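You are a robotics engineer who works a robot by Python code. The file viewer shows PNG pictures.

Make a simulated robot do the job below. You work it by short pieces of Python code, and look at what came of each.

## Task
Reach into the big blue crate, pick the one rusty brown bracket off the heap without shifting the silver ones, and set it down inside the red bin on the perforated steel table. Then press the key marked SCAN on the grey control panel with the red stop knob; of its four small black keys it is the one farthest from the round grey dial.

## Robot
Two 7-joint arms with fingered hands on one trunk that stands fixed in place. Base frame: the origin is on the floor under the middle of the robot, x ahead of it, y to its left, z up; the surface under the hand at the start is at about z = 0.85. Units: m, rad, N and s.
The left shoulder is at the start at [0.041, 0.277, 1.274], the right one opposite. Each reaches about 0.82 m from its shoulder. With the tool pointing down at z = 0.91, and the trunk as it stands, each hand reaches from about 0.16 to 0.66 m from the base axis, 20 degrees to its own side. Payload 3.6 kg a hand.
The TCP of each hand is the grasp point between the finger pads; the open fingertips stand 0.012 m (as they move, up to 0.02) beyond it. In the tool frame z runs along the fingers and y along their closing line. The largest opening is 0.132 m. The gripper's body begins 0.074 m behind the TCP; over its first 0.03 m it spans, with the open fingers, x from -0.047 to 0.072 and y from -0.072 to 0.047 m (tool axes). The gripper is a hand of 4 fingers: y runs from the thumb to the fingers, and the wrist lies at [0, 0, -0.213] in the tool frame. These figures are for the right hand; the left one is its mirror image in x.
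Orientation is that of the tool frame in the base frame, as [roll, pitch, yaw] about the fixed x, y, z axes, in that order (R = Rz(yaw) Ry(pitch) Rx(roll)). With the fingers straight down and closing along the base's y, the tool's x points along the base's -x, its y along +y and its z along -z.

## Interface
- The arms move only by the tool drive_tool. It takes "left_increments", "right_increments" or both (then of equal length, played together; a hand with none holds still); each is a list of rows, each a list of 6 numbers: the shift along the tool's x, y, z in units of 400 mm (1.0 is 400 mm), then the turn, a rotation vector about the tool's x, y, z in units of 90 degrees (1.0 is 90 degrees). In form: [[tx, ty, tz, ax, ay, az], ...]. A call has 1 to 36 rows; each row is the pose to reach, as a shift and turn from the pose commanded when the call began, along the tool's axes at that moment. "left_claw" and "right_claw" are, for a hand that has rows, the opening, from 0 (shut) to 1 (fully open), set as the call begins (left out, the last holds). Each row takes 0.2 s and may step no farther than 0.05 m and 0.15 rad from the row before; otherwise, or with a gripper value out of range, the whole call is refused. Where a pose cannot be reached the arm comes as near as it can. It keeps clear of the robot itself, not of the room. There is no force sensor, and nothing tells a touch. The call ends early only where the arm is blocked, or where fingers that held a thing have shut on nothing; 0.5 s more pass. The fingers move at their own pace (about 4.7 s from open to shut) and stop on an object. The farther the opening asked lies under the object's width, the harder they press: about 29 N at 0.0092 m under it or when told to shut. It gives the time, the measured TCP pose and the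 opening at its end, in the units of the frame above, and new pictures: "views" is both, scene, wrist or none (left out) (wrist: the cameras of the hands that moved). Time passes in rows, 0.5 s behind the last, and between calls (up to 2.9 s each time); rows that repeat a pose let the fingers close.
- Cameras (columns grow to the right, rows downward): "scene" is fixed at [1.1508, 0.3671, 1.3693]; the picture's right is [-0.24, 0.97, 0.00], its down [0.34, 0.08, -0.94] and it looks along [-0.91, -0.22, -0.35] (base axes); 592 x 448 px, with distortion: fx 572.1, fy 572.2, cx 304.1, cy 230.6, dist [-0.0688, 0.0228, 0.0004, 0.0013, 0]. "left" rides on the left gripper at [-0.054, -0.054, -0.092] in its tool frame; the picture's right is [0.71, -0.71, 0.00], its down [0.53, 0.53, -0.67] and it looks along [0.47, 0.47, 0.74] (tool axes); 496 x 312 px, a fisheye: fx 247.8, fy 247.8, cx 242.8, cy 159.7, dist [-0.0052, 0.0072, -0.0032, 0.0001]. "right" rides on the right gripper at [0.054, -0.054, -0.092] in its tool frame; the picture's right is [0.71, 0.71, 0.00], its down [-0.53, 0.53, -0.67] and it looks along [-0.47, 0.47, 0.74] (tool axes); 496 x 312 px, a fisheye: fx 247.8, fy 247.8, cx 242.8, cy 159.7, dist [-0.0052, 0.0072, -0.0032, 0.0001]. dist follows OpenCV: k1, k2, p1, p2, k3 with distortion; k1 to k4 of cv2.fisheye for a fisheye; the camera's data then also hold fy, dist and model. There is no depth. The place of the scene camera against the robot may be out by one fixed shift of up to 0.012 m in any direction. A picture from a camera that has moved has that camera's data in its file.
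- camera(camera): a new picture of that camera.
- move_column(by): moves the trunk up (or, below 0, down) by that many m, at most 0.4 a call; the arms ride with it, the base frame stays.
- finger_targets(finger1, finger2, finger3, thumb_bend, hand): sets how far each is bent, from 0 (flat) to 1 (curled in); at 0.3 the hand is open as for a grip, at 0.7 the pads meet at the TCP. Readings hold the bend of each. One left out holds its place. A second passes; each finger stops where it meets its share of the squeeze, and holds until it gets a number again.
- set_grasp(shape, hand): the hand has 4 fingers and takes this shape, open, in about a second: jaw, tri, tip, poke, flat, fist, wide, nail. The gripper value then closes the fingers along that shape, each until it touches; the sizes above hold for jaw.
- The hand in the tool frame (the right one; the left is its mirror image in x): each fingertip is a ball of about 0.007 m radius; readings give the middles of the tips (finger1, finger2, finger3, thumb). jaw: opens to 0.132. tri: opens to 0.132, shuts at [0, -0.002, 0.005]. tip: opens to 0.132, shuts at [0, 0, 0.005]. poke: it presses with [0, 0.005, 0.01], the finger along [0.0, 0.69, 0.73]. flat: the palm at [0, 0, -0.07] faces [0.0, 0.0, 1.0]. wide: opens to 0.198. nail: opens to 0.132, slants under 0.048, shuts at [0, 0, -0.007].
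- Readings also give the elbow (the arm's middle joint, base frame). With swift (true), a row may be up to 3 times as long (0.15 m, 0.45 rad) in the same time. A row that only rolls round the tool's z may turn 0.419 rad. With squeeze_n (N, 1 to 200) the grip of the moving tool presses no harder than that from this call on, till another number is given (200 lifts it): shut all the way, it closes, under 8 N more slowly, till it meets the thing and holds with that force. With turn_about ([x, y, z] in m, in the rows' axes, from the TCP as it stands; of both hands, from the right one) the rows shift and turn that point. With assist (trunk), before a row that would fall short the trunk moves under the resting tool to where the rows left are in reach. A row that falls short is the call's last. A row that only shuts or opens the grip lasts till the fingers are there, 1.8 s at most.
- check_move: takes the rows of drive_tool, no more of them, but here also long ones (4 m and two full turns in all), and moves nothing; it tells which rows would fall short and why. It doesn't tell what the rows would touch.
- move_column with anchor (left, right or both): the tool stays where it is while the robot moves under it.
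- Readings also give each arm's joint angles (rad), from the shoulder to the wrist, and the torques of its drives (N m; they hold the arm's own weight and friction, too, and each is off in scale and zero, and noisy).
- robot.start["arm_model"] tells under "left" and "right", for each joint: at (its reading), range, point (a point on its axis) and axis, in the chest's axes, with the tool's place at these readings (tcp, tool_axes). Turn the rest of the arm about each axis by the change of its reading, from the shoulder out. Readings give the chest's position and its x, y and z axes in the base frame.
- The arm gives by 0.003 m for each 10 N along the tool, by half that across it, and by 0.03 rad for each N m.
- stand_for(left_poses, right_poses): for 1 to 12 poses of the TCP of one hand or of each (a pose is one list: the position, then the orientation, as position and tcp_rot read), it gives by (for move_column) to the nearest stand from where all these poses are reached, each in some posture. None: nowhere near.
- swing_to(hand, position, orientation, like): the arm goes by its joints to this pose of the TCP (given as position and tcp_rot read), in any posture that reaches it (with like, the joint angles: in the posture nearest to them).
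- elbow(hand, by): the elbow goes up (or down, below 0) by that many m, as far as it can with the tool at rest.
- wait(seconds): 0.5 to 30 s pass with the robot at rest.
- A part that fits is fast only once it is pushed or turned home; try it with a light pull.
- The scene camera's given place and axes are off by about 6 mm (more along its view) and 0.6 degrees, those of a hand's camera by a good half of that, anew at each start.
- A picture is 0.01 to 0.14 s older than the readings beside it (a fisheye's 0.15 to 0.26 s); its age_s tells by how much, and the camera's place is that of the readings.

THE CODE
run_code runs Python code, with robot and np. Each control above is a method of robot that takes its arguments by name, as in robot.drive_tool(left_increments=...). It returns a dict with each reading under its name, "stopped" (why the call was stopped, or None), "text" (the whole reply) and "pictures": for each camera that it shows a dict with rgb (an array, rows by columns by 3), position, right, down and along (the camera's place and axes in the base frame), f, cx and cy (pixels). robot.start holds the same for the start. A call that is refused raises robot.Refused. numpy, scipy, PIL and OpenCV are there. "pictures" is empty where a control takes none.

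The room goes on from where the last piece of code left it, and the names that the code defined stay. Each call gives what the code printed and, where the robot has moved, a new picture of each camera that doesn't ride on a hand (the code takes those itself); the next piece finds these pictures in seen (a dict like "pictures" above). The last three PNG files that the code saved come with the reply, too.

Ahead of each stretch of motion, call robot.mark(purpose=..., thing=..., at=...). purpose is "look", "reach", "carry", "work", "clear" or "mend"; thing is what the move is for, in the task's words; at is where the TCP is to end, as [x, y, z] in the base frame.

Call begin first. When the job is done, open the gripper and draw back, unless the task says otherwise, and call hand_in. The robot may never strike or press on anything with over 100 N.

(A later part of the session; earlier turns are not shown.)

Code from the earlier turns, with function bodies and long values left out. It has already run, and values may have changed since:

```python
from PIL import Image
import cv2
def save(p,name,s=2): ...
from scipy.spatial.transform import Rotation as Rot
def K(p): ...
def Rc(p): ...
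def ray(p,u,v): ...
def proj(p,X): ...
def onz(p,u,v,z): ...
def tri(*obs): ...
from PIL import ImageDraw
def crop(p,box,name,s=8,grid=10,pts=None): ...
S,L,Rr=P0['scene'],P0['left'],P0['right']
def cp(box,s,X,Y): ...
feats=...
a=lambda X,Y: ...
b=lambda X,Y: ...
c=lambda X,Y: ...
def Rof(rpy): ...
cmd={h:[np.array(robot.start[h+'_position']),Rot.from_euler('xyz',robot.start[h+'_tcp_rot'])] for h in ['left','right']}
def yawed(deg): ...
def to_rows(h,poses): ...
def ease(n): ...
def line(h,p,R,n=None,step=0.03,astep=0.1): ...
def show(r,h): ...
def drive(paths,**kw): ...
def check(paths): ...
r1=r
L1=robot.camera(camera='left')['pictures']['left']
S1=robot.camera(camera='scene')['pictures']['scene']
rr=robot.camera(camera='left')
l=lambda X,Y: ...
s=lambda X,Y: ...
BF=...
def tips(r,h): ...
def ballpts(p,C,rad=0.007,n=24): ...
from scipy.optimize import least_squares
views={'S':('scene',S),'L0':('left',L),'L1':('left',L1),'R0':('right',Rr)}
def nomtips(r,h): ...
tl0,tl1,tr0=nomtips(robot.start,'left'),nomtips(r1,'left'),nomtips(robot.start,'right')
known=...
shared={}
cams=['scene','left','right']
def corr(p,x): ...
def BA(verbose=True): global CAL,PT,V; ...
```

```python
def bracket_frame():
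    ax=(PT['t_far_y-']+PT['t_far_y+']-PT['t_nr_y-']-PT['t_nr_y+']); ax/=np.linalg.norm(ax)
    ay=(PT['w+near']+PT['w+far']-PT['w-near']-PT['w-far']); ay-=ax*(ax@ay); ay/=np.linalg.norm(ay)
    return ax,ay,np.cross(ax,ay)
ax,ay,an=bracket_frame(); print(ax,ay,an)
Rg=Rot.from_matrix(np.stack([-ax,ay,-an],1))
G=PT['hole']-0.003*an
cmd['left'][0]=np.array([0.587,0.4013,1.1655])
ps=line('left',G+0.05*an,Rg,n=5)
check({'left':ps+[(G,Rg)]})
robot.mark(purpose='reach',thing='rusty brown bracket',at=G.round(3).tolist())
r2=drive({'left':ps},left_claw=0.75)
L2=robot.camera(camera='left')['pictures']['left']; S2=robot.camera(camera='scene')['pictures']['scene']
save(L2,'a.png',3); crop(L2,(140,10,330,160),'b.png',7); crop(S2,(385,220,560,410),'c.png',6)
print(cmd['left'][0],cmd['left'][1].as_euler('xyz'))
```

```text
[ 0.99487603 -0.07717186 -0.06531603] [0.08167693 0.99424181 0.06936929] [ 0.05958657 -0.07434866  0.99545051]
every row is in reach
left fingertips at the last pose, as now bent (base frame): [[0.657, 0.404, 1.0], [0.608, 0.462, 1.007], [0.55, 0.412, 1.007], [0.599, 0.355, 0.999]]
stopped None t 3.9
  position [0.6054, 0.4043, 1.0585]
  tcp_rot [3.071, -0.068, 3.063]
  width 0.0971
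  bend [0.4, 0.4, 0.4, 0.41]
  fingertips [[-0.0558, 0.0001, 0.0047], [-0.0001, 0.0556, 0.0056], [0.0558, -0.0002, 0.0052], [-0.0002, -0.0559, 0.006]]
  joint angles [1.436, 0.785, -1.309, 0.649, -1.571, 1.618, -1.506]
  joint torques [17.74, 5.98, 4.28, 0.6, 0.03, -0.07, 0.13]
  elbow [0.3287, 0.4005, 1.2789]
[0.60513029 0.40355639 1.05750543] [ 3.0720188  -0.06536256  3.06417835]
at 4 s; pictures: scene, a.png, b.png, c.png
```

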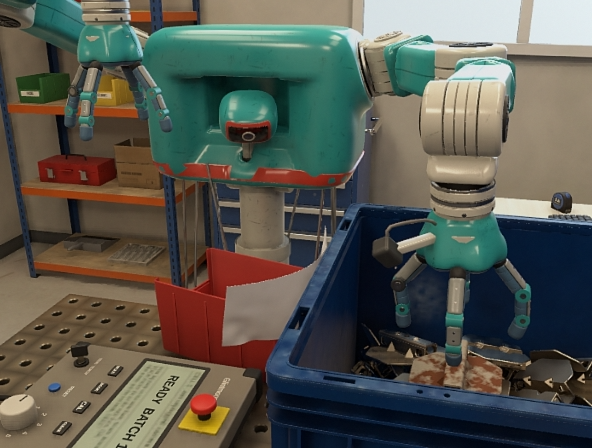

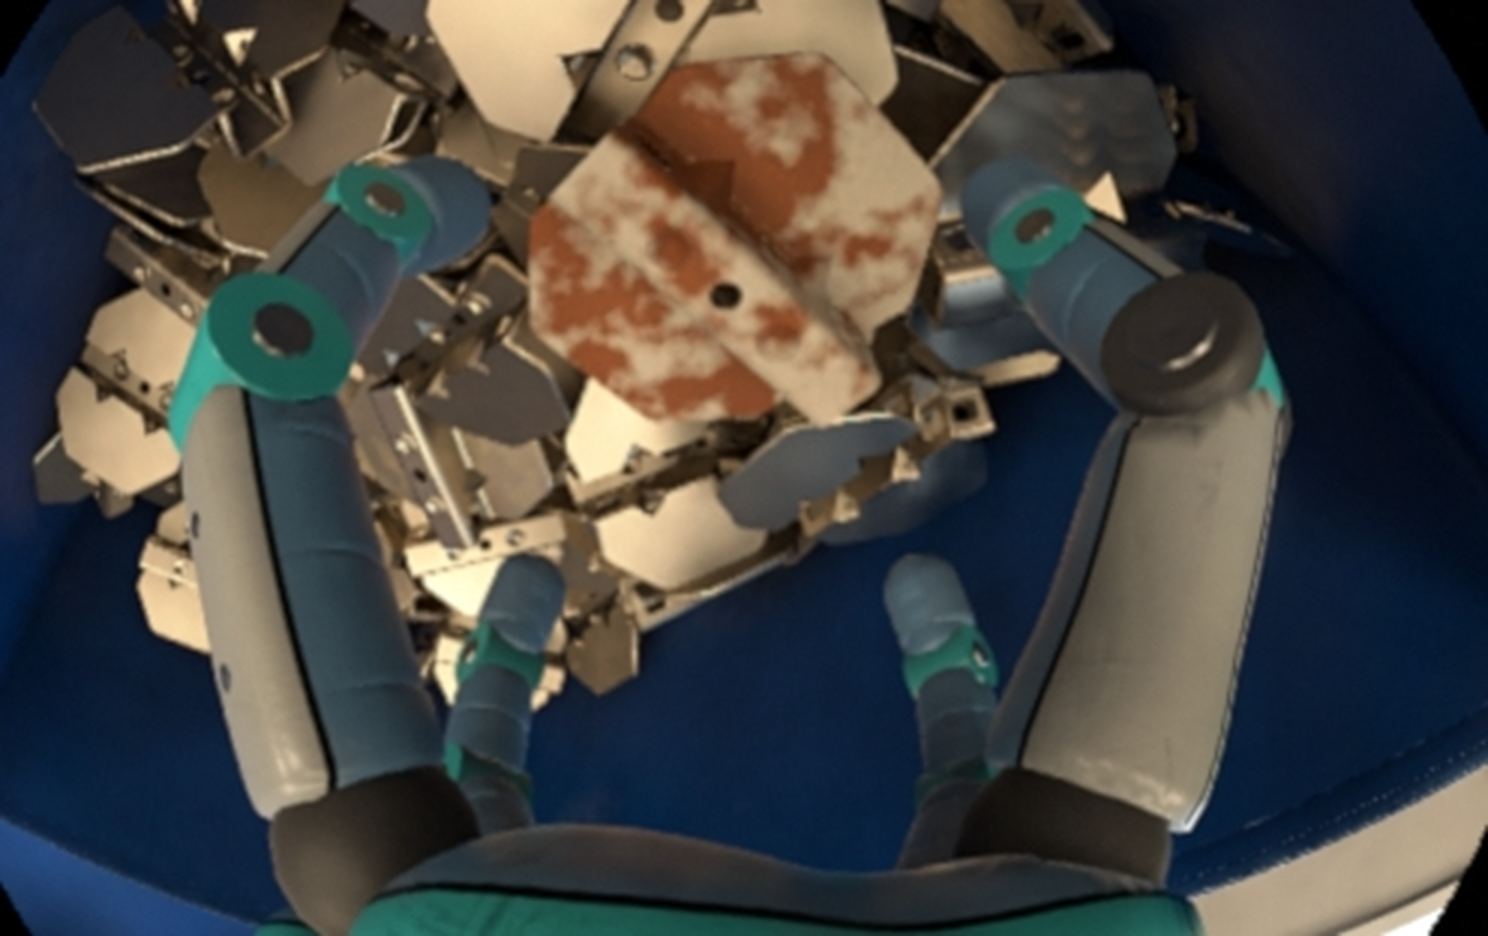

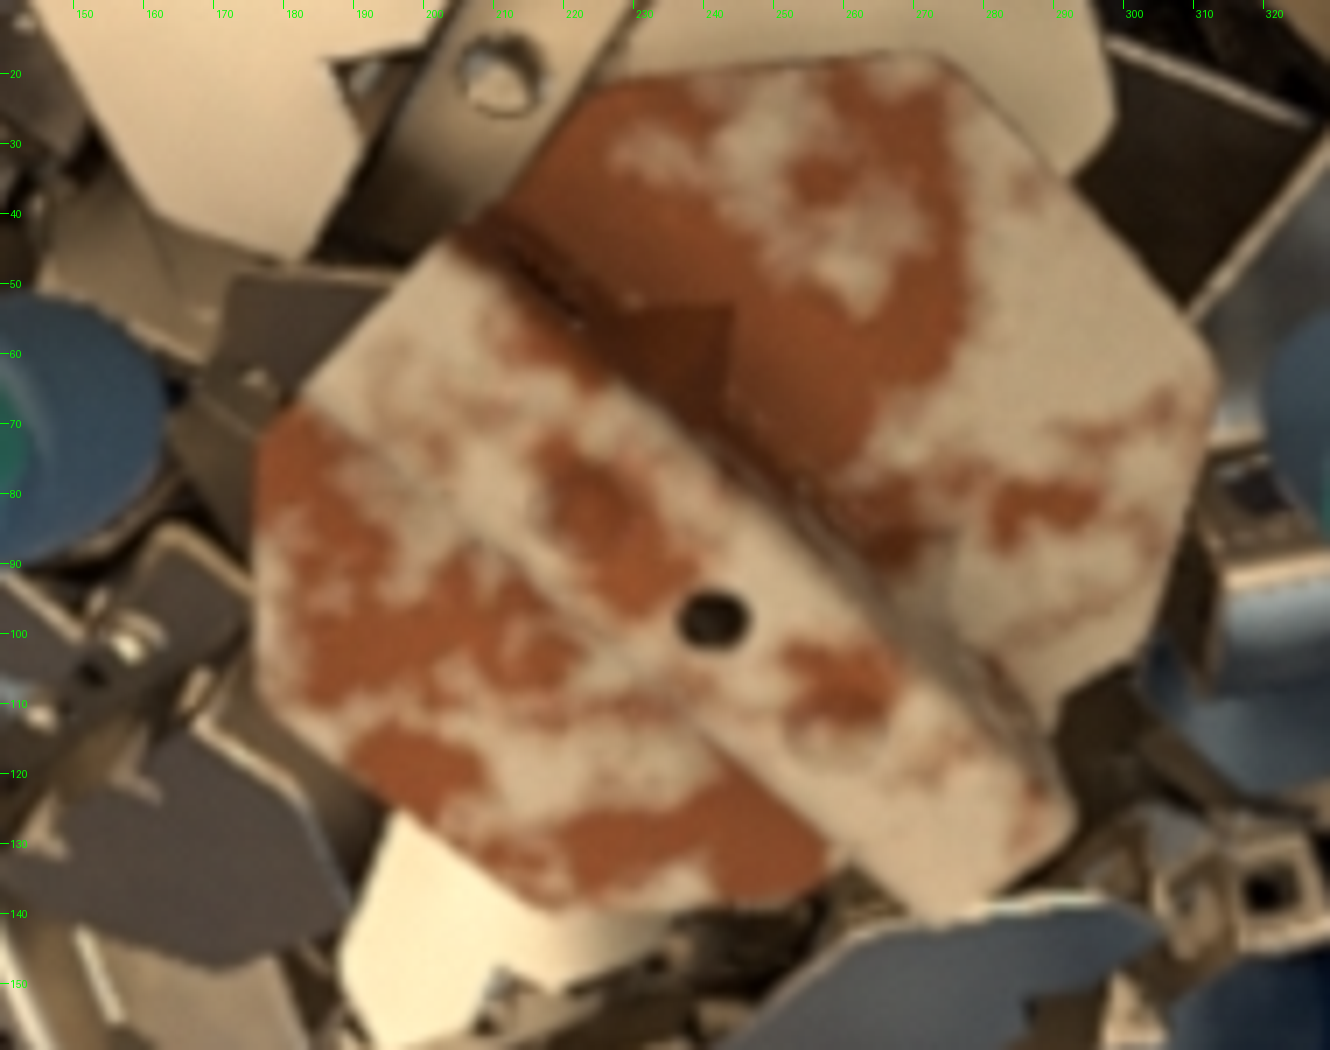

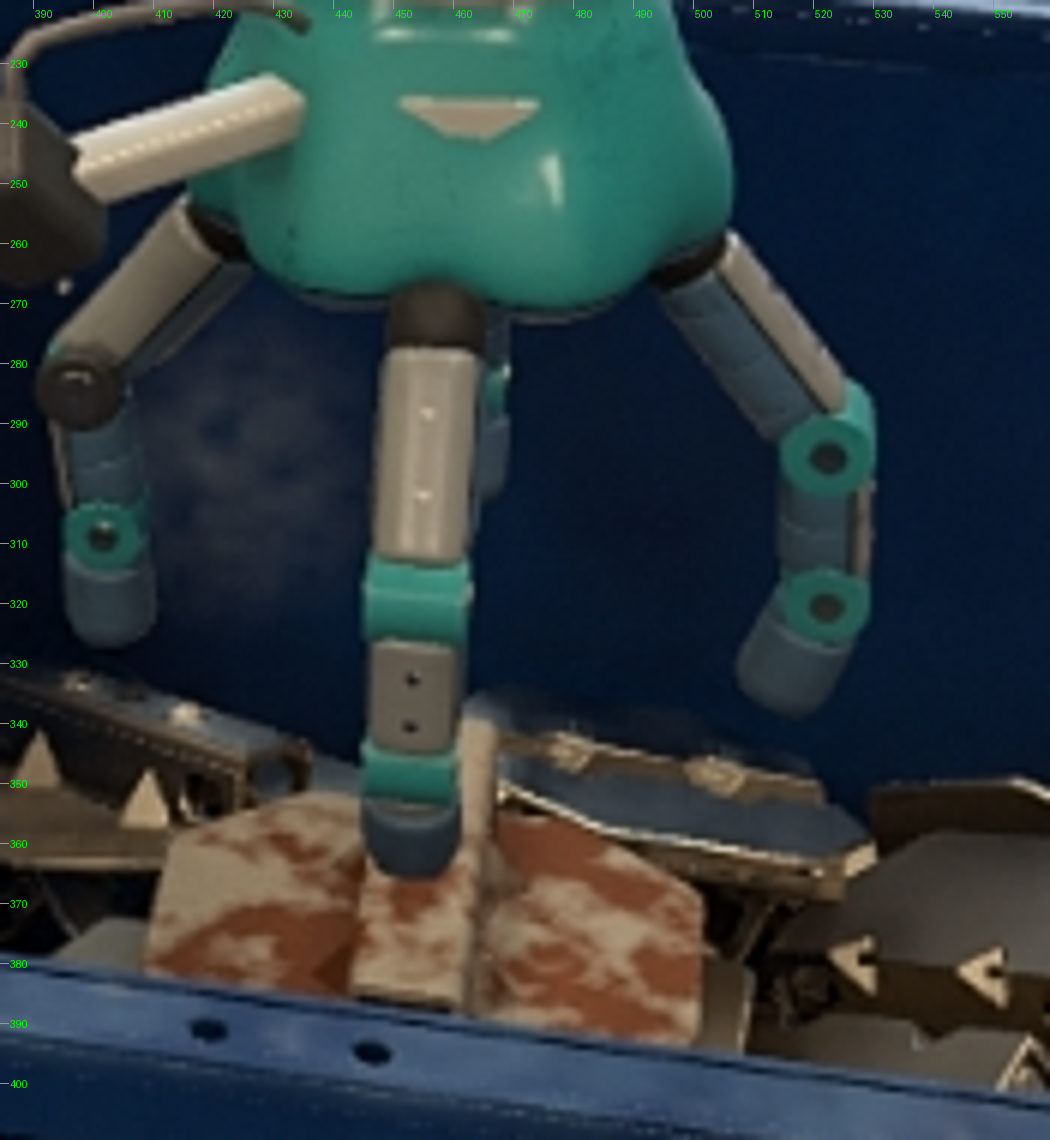

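```python
views['L2']=('left',L2)
m=lambda X,Y:cp((140,10),7,X,Y)
for k,uv,sg in [('hole',(714,620),.4),('t_nr_y-',(1080,822),1.5),('t_nr_y+',(935,928),1.5),('t_far_y-',(448,236),1.5),('t_far_y+',(298,395),1.5),('w+near',(545,915),1.5),('w+far',(253,690),1.5),('w-near',(1220,362),1.5),('w-far',(935,50),1.5),('w-in',(1140,658),1.5),('cream',(675,886),1),('spot',(512,863),1)]:
    shared[k].append(('L2',m(*uv),sg))
shared['sp2']=[('L1',cp((170,0),11,775,118),.7),('L2',m(820,178),.7)]
shared['gus']=[('L1',cp((170,0),11,680,238),.7),('L2',m(733,304),.7),('S',cp((390,315),10,470,675),.7)]
shared['silA']=[('L1',cp((170,0),11,1062,985),1.5),('L2',m(1100,898),1.5)]
shared['silB']=[('L1',cp((170,0),11,775,1000),1.5),('L2',m(855,930),1.5)]
tl2=nomtips(r2,'left')
known+=[('S',tl2[3],(403,320.3),1.5),('S',tl2[1],(515.3,331.7),1.5),('S',tl2[0],(453,358.5),1.5)]
BA()
ax,ay,an=bracket_frame(); print(ax,ay,an)
G=PT['hole']-0.003*an
T=G+Rg.apply(np.array(r2['left_fingertips'])); print(G,T)
crop(L2,(130,0,360,180),'a.png',6,pts=np.vstack([ballpts(V['L2'],C) for C in T]))
crop(S,(370,310,550,420),'b.png',8,pts=np.vstack([ballpts(V['S'],C) for C in T]+[proj(V['S'],PT['silA']),proj(V['S'],PT['silB'])]))
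crop(L1,(160,0,310,120),'c.png',8,pts=np.vstack([ballpts(V['L1'],C) for C in T]))
```

```text
scene [ 0.0001  0.0067  0.007  -0.0079  0.0083 -0.0053]
left [ 0.0006  0.0002  0.0038  0.003   0.0013 -0.0027]
right [ 0.0006 -0.0039  0.0026  0.0014  0.0016  0.0005]
cost 22.562048543243243
[('S', [1.9, -0.2]), ('S', [-2.6, -0.6]), ('S', [-0.8, -1.8]), ('S', [0.2, -0.1]), ('S', [1.3, 0.7]), ('S', [-0.9, 1.3]), ('S', [0.3, 0.8]), ('S', [0.7, 0.2]), ('S', [0.0, 0.5]), ('S', [-0.6, -0.1]), ('S', [-1.5, -0.3]), ('L1', [-0.9, 1.2]), ('L1', [1.4, 2.5]), ('L1', [1.8, 2.9]), ('L1', [0.1, 5.2]), ('L0', [-1.2, -2.4]), ('L0', [-2.6, -1.2]), ('L0', [-1.3, 1.2]), ('L0', [-2.0, -0.1]), ('R0', [0.0, -3.1]), ('R0', [-1.4, -1.9]), ('R0', [-0.5, 0.5]), ('R0', [0.3, 0.2]), ('S', [1.2, 1.5]), ('S', [-1.9, 0.5]), ('S', [0.3, -0.8])]
scan [ 0.5762 -0.03    0.905 ] [1.7 1.3 1.5] [('S', [-0.0, 0.0]), ('R0', [0.1, 0.0])]
mode [ 0.616  -0.0302  0.9048] [1.7 1.4 1.5] [('S', [-0.1, 0.0]), ('R0', [0.2, 0.0])]
cal [ 0.6559 -0.0302  0.9048] [1.7 1.4 1.6] [('S', [0.1, 0.0]), ('R0', [-0.2, -0.0])]
clear [ 0.6961 -0.0301  0.9051] [1.7 1.5 1.6] [('S', [0.0, 0.0]), ('R0', [-0.1, -0.0])]
blue [ 0.6311 -0.0869  0.9058] [1.6 1.5 1.6] [('S', [-0.0, -0.0]), ('R0', [0.0, 0.0])]
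lcd1 [ 0.5412 -0.0011  0.9023] [1.7 1.3 1.6] [('S', [-0.0, 0.0]), ('R0', [0.0, 0.0])]
lcd2 [0.5411 0.0869 0.9023] [1.8 1.2 1.6] [('S', [0.1, -0.0]), ('R0', [-0.2, -0.1])]
stop [0.6353 0.1245 0.9274] [1.8 1.2 1.6] [('S', [-0.1, 0.0]), ('R0', [0.2, 0.0])]
dial [ 0.6957 -0.0888  0.9257] [1.6 1.6 1.6] [('S', [0.0, 0.0]), ('R0', [-0.1, 0.0])]
binc [ 0.4366 -0.0353  0.9733] [1.9 1.5 2.1] [('S', [-0.4, 0.1]), ('R0', [0.4, 0.1])]
pap1 [0.7107 0.1915 1.1257] [2.9 1.8 1.7] [('S', [0.1, -0.0]), ('R0', [-0.1, -0.1])]
pap2 [0.7012 0.1799 1.0548] [2.5 1.6 1.8] [('S', [-0.2, 0.1]), ('R0', [0.4, 0.1])]
h1 [0.4328 0.3709 1.12  ] [1.2 0.6 1.2] [('S', [0.4, -0.1]), ('L0', [0.1, -0.1])]
h2 [0.4329 0.3886 1.1201] [1.2 0.7 1.2] [('S', [0.2, -0.1]), ('L0', [0.1, -0.1])]
hole [0.6026 0.4069 1.0103] [1.1 0.6 1.1] [('S', [-0.2, 0.1]), ('L1', [0.0, -0.0]), ('L2', [-0.0, 0.1])]
t_nr_y- [0.5608 0.4006 1.0115] [1.8 0.9 1.9] [('S', [-0.0, 0.1]), ('L1', [0.0, -0.1]), ('L2', [0.0, 0.3])]
t_nr_y+ [0.5622 0.4195 1.013 ] [1.8 1.  1.9] [('S', [-0.7, 0.4]), ('L1', [-0.3, 0.2]), ('L2', [0.2, 0.6])]
t_far_y- [0.642  0.3944 1.0055] [1.3 0.9 1.6] [('S', [-0.1, 0.1]), ('L1', [0.6, -0.2]), ('L2', [-0.8, 0.5])]
t_far_y+ [0.6441 0.4127 1.0081] [1.3 0.9 1.6] [('S', [-0.3, 0.1]), ('L1', [0.2, 0.2]), ('L2', [-0.6, 0.2])]
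w+near [0.5852 0.4578 0.9954] [1.6 1.3 2. ] [('S', [-0.8, 0.3]), ('L1', [-0.4, 0.5]), ('L0', [0.2, 0.0]), ('L2', [-0.2, 0.2])]
w+far [0.6273 0.4542 0.9923] [1.5 1.4 2.1] [('S', [-0.7, 0.5]), ('L1', [-0.1, 0.1]), ('L2', [-0.1, 0.5])]
w+in [0.5635 0.433  0.9954] [2.7 1.6 3. ] [('S', [1.3, -0.3]), ('L1', [0.8, -1.1])]
w-near [0.5772 0.362  0.9885] [2.1 1.  2.9] [('S', [-0.0, -0.1]), ('L1', [-0.1, 0.2]), ('L2', [-0.0, -0.2])]
w-far [0.6179 0.3591 0.987 ] [1.5 1.  2.6] [('S', [-0.1, 0.2]), ('L1', [-0.5, -0.6]), ('L2', [0.4, 0.4])]
w-in [0.5593 0.3886 0.9921] [2.4 1.2 3. ] [('S', [1.6, -0.9]), ('L1', [-0.7, 0.5]), ('L2', [0.8, -1.5])]
cream [0.5768 0.4438 0.9957] [1.3 0.8 1.4] [('S', [0.5, -0.3]), ('L1', [-0.1, -0.4]), ('L0', [0.1, 0.1]), ('L2', [0.3, -0.3])]
spot [0.5933 0.4527 0.996 ] [1.3 0.9 1.4] [('S', [0.1, -0.3]), ('L1', [-0.2, -0.4]), ('L0', [0.1, 0.4]), ('L2', [-0.0, -0.4])]
sp2 [0.6176 0.3747 0.9882] [1.5 1.1 4.7] [('L1', [-0.3, 0.1]), ('L2', [0.2, -0.1])]
gus [0.6152 0.3894 0.988 ] [1.2 0.7 1.5] [('L1', [-0.1, 0.2]), ('L2', [0.1, -0.2]), ('S', [0.1, -0.1])]
silA [0.5278 0.4203 0.9821] [4.1 2.7 5.9] [('L1', [-0.2, 0.1]), ('L2', [0.2, -0.0])]
silB [0.5494 0.4429 0.985 ] [3.5 3.3 5.9] [('L1', [-0.0, 0.0]), ('L2', [0.0, -0.0])]
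[ 0.99466167 -0.07919684 -0.06615158] [0.08342344 0.99447105 0.06377975] [ 0.06073467 -0.06895786  0.99576911]
[0.6023937  0.40714881 1.00731137] [[0.65763589 0.40329149 0.99899506]
 [0.60670074 0.46283729 1.00558725]
 [0.54655343 0.41164277 1.00576579]
 [0.59766942 0.35200135 0.99744786]]
at 4 s; pictures: a.png, b.png, c.png
```

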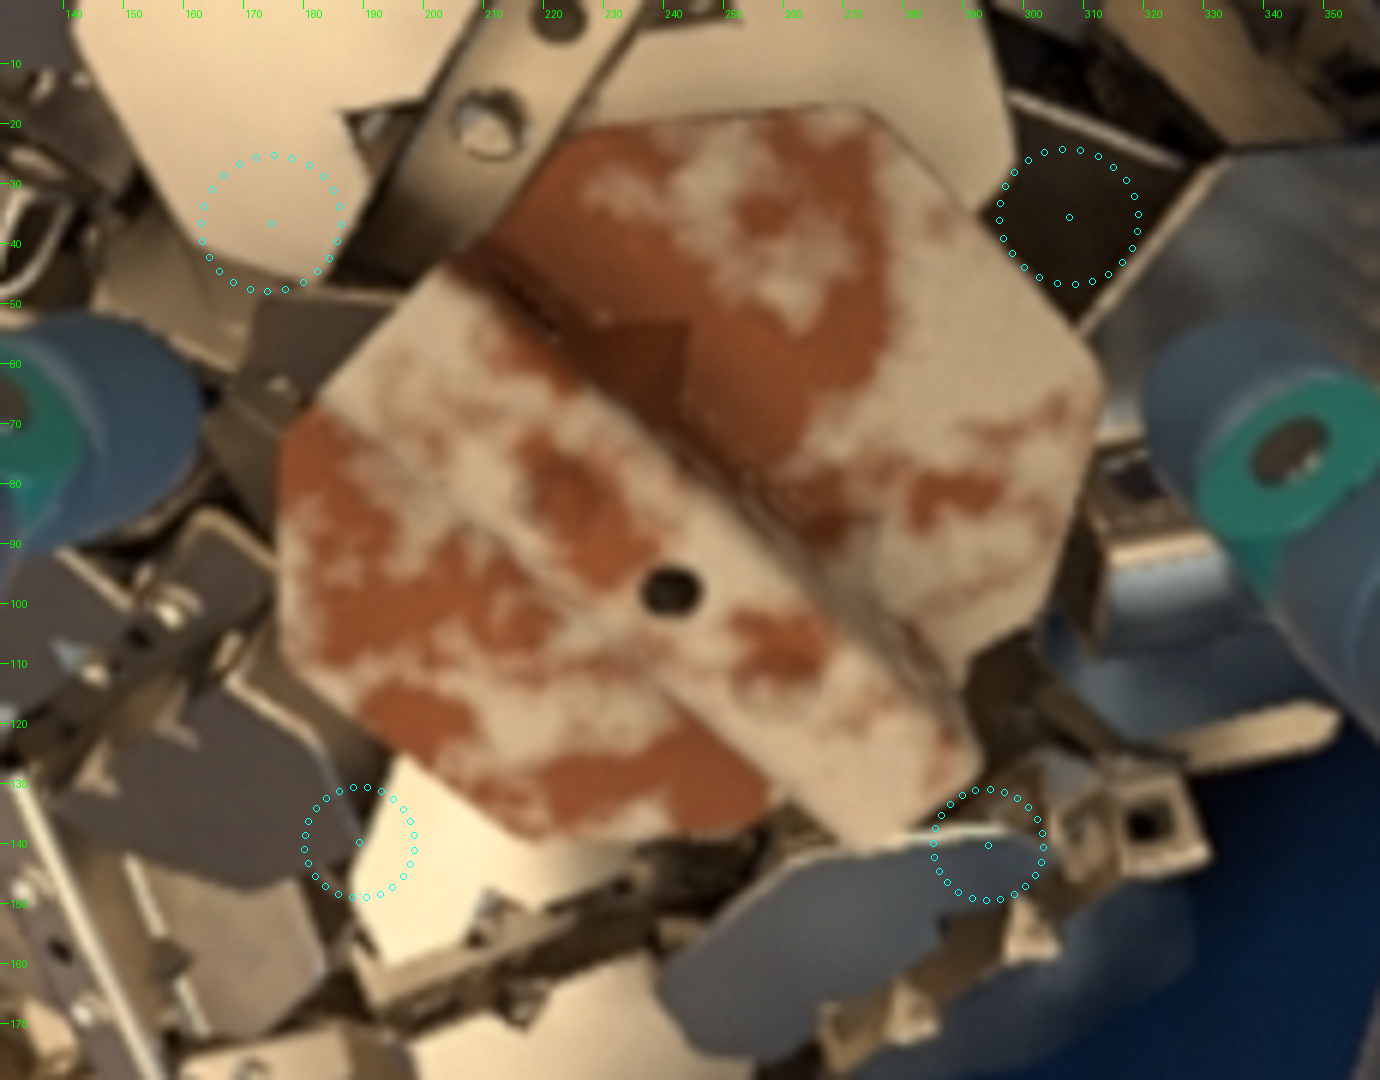

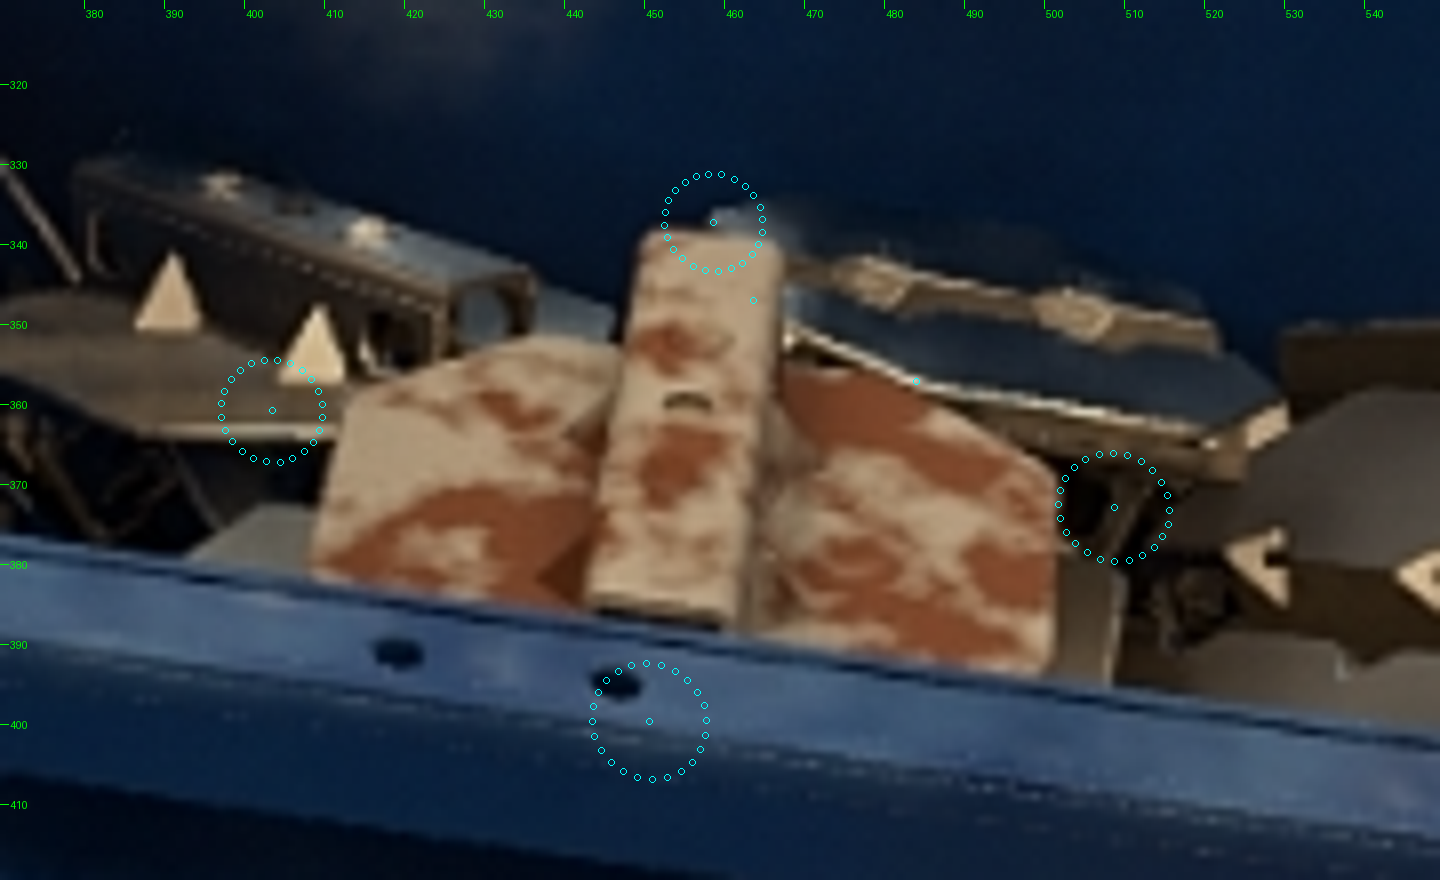

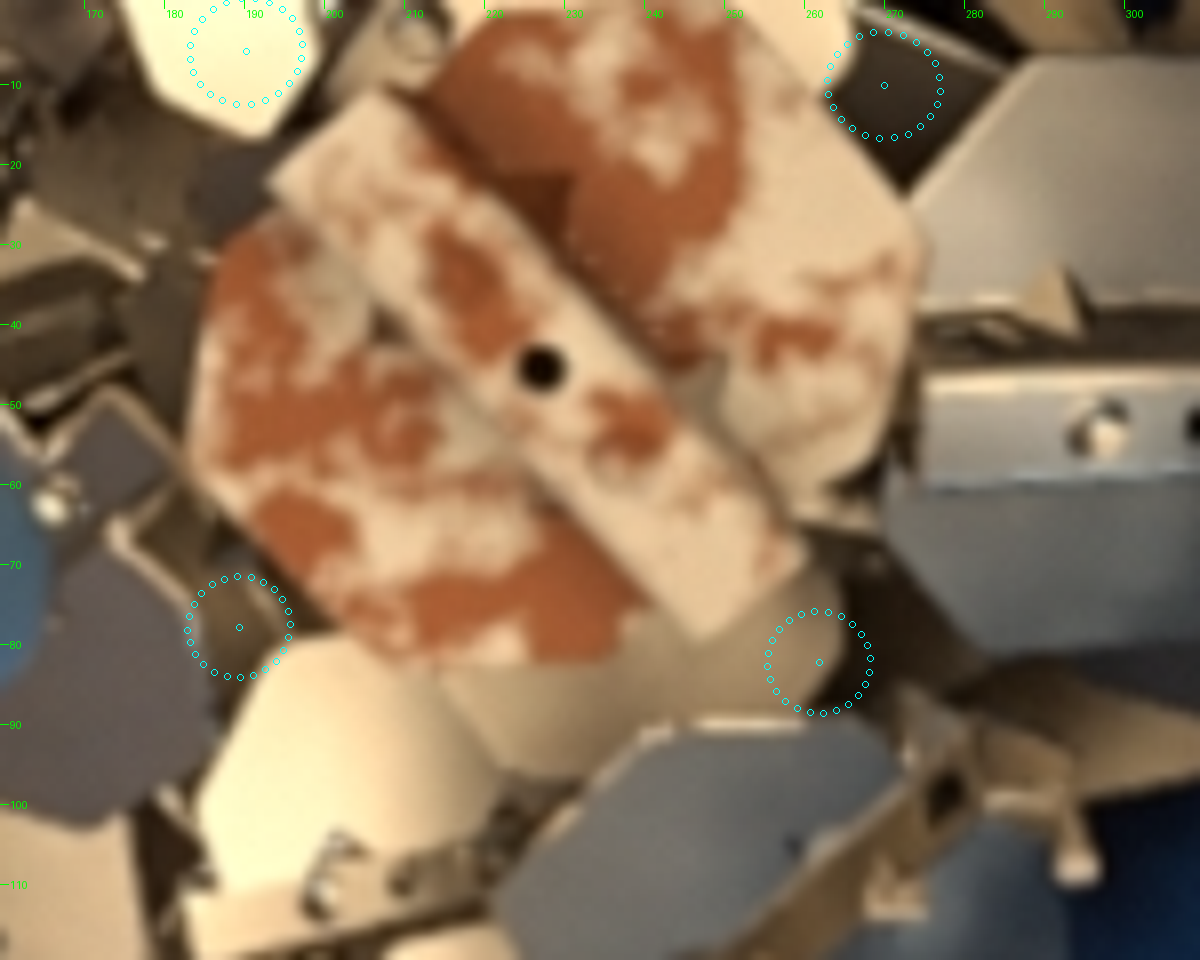

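```python
print(tri((V['L1'],192,17),(V['L2'],182.3,47)),tri((V['L1'],179,11.2),(V['L2'],162,40)),tri((V['L1'],211.8,4),(V['L2'],211.2,20.3)),tri((V['L1'],266.3,6),(V['L2'],298.6,27)))
print(tri((V['L1'],287.5,6.5),(V['L2'],332,25.5)))
```

```text
(array([0.6491, 0.4162, 0.9774]), [0.0002, 0.0002]) (array([0.6644, 0.4206, 0.9766]), [0.0005, 0.0005]) (array([0.6433, 0.3938, 0.9583]), [0.0002, 0.0002]) (array([0.6023, 0.3523, 0.9885]), [0.0005, 0.0005])
(array([0.5865, 0.3359, 0.9847]), [0.0002, 0.0002])
at 4 s; pictures: none, as the robot has not moved
```

```python
Gc=G-np.array([0,0.0004,0.0005])
robot.mark(purpose='reach',thing='rusty brown bracket',at=G.round(3).tolist())
r3=drive({'left':line('left',Gc,Rg,n=4)},views='wrist')
L3=r3['pictures']['left']
r4=drive({'left':[(Gc,Rg)]*2},left_claw=0.0,squeeze_n=15)
L4=robot.camera(camera='left')['pictures']['left']; S4=robot.camera(camera='scene')['pictures']['scene']
save(L3,'a.png',2); save(L4,'b.png',3); crop(S4,(370,260,560,420),'c.png',6)
```

```text
stopped None t 5.2
  position [0.604, 0.4062, 1.0077]
  tcp_rot [3.071, -0.068, 3.064]
  width 0.0971
  bend [0.4, 0.4, 0.4, 0.41]
  fingertips [[-0.0558, 0.0001, 0.0047], [-0.0001, 0.0556, 0.0056], [0.0558, -0.0002, 0.0052], [-0.0002, -0.0559, 0.006]]
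  joint angles [1.36, 0.757, -1.316, 0.637, -1.58, 1.532, -1.508]
  joint torques [17.26, 5.49, 3.91, 0.03, 0.08, -0.01, -0.05]
  elbow [0.3284, 0.4034, 1.2539]
stopped None t 9.2
  position [0.6042, 0.4061, 1.0072]
  tcp_rot [3.071, -0.068, 3.064]
  width 0.0321
  bend [0.5, 0.66, 0.5, 0.66]
  fingertips [[-0.0412, -0.0001, 0.005], [0.0001, 0.0138, 0.005], [0.0402, -0.0002, 0.0046], [-0.0004, -0.0132, 0.0047]]
  joint angles [1.36, 0.757, -1.316, 0.635, -1.58, 1.532, -1.51]
  joint torques [17.76, 5.4, 4.05, -0.03, -0.02, -0.11, 0.0]
  elbow [0.3284, 0.4034, 1.2539]
at 9 s; pictures: scene, a.png, b.png, c.png
```

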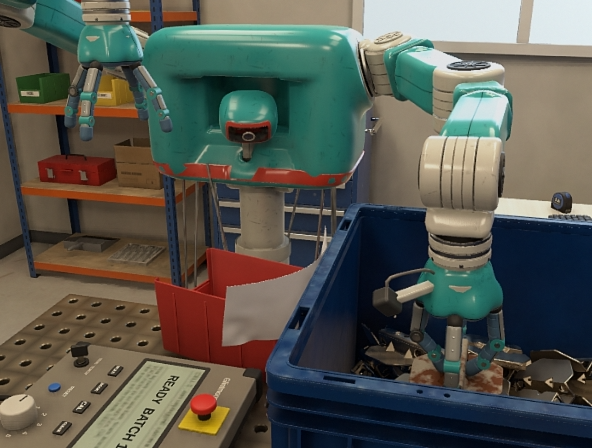

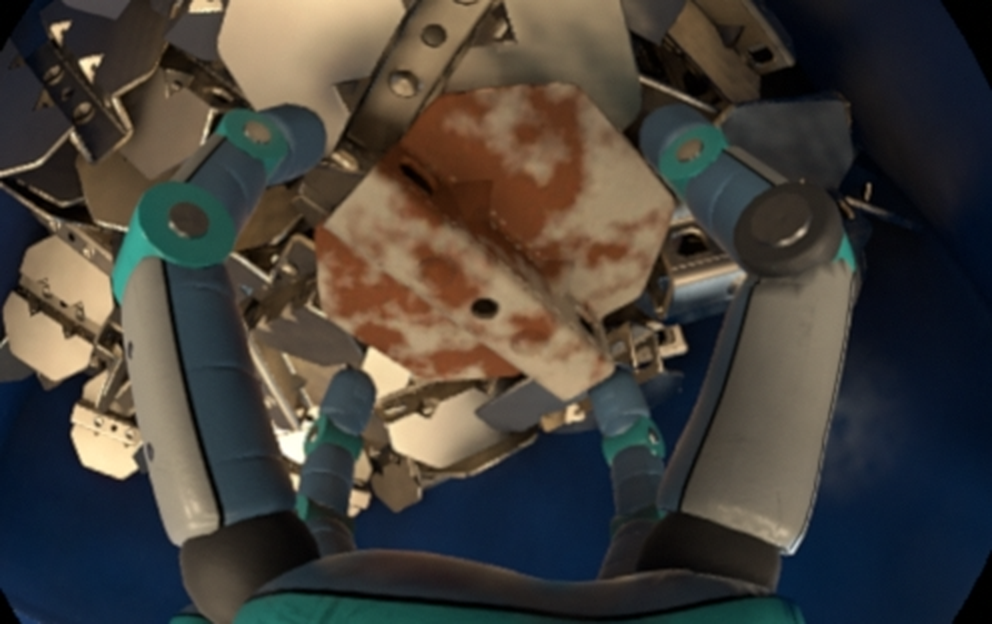

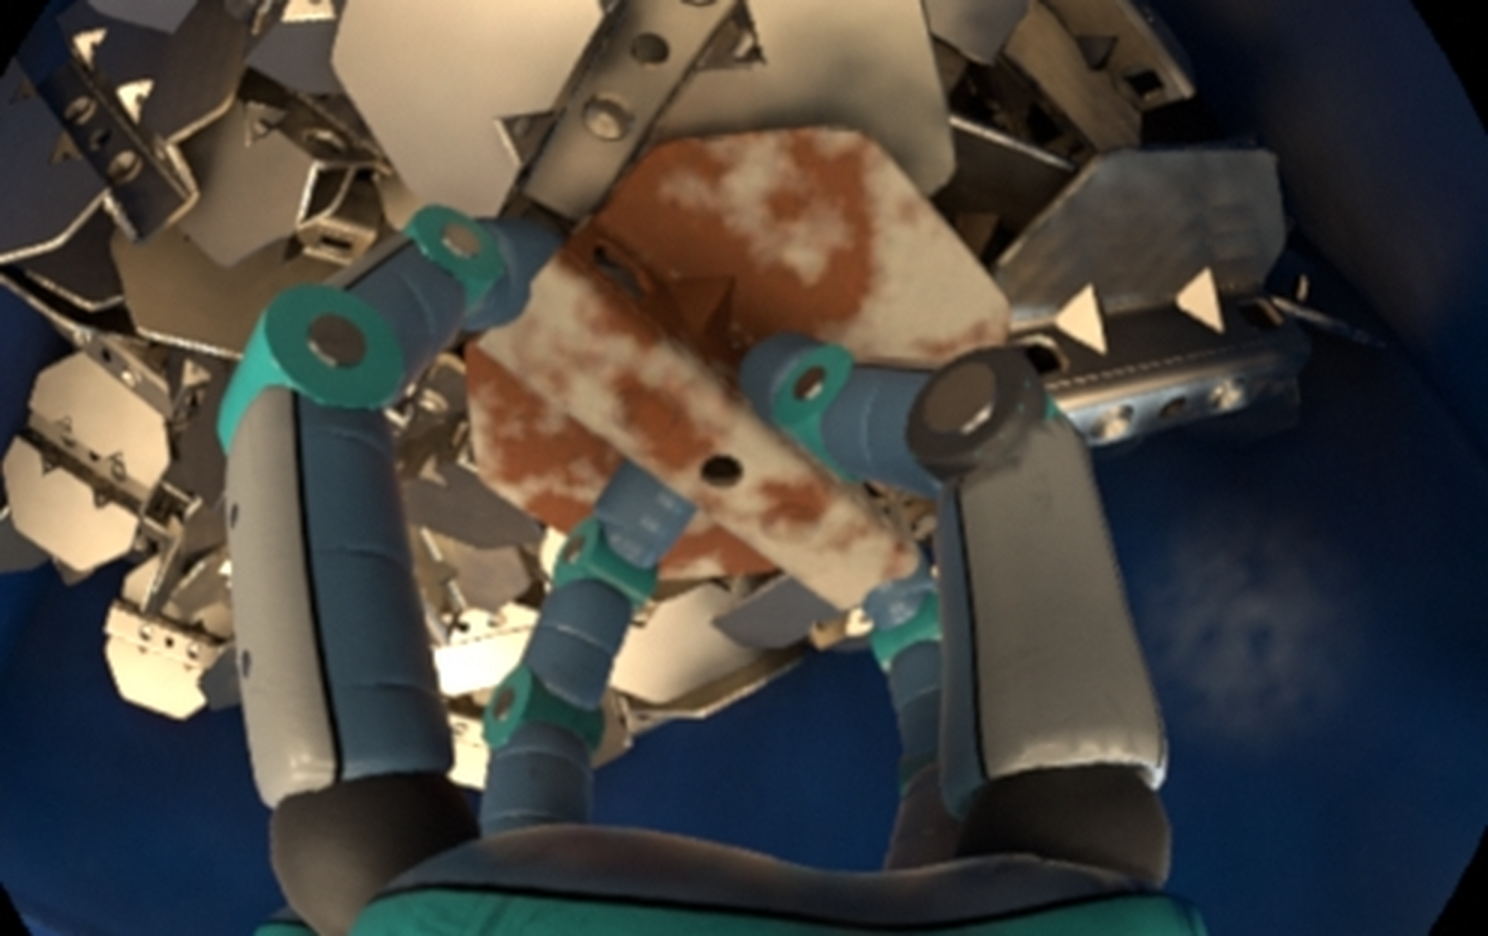

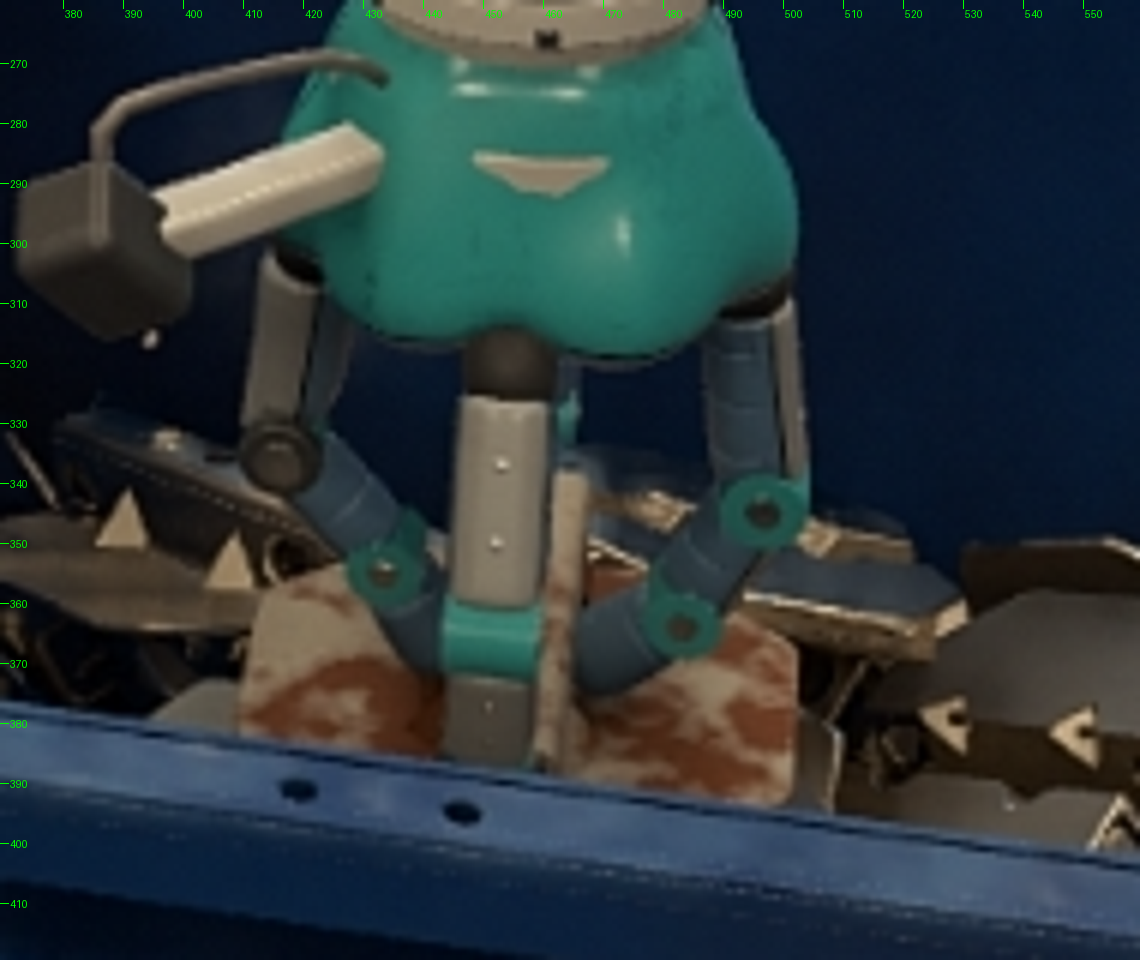

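```python
VS,VR=V['S'],V['R0']
a=lambda X,Y:(VS,*cp((140,190),5,X,Y)); b=lambda X,Y:(VR,*cp((250,0),6,X,Y))
for z in [0.85]:
    print([onz(VS,*q,z).round(4) for q in [(142,342.7),(115.2,338.6),(89,334.3),(45.5,345.5),(25,362.5),(260.5,428.5)]])
    print([onz(VR,*q,z).round(4) for q in [(266,56),(247.7,38.3),(227.5,20),(152,26),(137.6,45.6),(291,143.8),(275,155),(307.7,132)]])
z=0.973
print('bin',[onz(*q,z).round(3) for q in [b(90,212),b(455,906),b(665,822),b(692,0),b(772,230),a(74,452),a(425,545),a(336,292),a(815,388),(V['L0'],395.5,23),(V['L0'],460,0)]])
print('floor',[onz(*q,0.853).round(3) for q in [b(380,675),b(675,540),b(515,0),b(625,260),b(120,165)]])
print('outer foot',onz(*a(120,795),0.85),onz(*b(68,130),0.85))
print('front lip',tri(a(340,450),b(420,0)), [onz(*b(108,148),z).round(3) for z in (0.91,0.92,0.93)],[onz(*a(345,452),z).round(3) for z in (0.91,0.92,0.93)])
def ortho(p,z,xr,yr,res=0.0005):
    xs=np.arange(xr[1],xr[0],-res); ys=np.arange(yr[1],yr[0],-res)
    X,Y=np.meshgrid(xs,ys,indexing='ij'); uv=proj(p,np.c_[X.ravel(),Y.ravel(),np.full(X.size,z)]).reshape(*X.shape,2).astype(np.float32)
    im=Image.fromarray(cv2.remap(p['rgb'],uv[...,0],uv[...,1],cv2.INTER_CUBIC)); d=ImageDraw.Draw(im)
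    for x in np.arange(np.ceil(xr[0]/.05)*.05,xr[1],.05):
        for y in np.arange(np.ceil(yr[0]/.05)*.05,yr[1],.05):
            u=(yr[1]-y)/res; v=(xr[1]-x)/res; d.line([u-4,v,u+4,v],fill=(0,255,0)); d.line([u,v-4,u,v+4],fill=(0,255,0)); d.text((u+3,v+3),f'{x:.2f},{y:.2f}',fill=(0,255,0))
    return im
ortho(VR,0.973,(0.22,0.58),(-0.12,0.32),0.0004).save('a.png')
ortho(VR,0.853,(0.22,0.58),(-0.12,0.32),0.0004).save('b.png')
crop(Rr,(220,150,420,312),'c.png',6)
```

```text
[array([ 0.4279, -0.0743,  0.85  ]), array([ 0.4281, -0.1237,  0.85  ]), array([ 0.4275, -0.1738,  0.85  ]), array([ 0.4769, -0.2234,  0.85  ]), array([ 0.5273, -0.2239,  0.85  ]), array([0.5769, 0.176 , 0.85  ])]
[array([0.4763, 0.0242, 0.85  ]), array([ 0.4763, -0.0249,  0.85  ]), array([ 0.4767, -0.0755,  0.85  ]), array([ 0.5763, -0.1747,  0.85  ]), array([ 0.6266, -0.1748,  0.85  ]), array([0.5763, 0.2238, 0.85  ]), array([0.6262, 0.2235, 0.85  ]), array([0.5265, 0.224 , 0.85  ])]
bin [array([ 0.437, -0.036,  0.973]), array([0.493, 0.191, 0.973]), array([0.426, 0.211, 0.973]), array([0.296, 0.013, 0.973]), array([0.31 , 0.072, 0.973]), array([ 0.436, -0.036,  0.973]), array([0.465, 0.09 , 0.973]), array([ 0.298, -0.006,  0.973]), array([0.333, 0.173, 0.973]), array([0.344, 0.22 , 0.973]), array([0.314, 0.097, 0.973])]
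floor [array([0.485, 0.186, 0.853]), array([0.368, 0.215, 0.853]), array([0.305, 0.023, 0.853]), array([0.327, 0.114, 0.853]), array([ 0.433, -0.014,  0.853])]
outer foot [ 0.43466664 -0.03234089  0.85      ] [ 0.43640496 -0.03215133  0.85      ]
front lip (array([ 0.3349, -0.0034,  0.9252]), [0.0109, 0.0109]) [array([ 0.428, -0.032,  0.91 ]), array([ 0.427, -0.034,  0.92 ]), array([ 0.427, -0.036,  0.93 ])] [array([ 0.296, -0.008,  0.91 ]), array([0.315, 0.001, 0.92 ]), array([0.333, 0.009, 0.93 ])]
at 9 s; pictures: a.png, b.png, c.png
```

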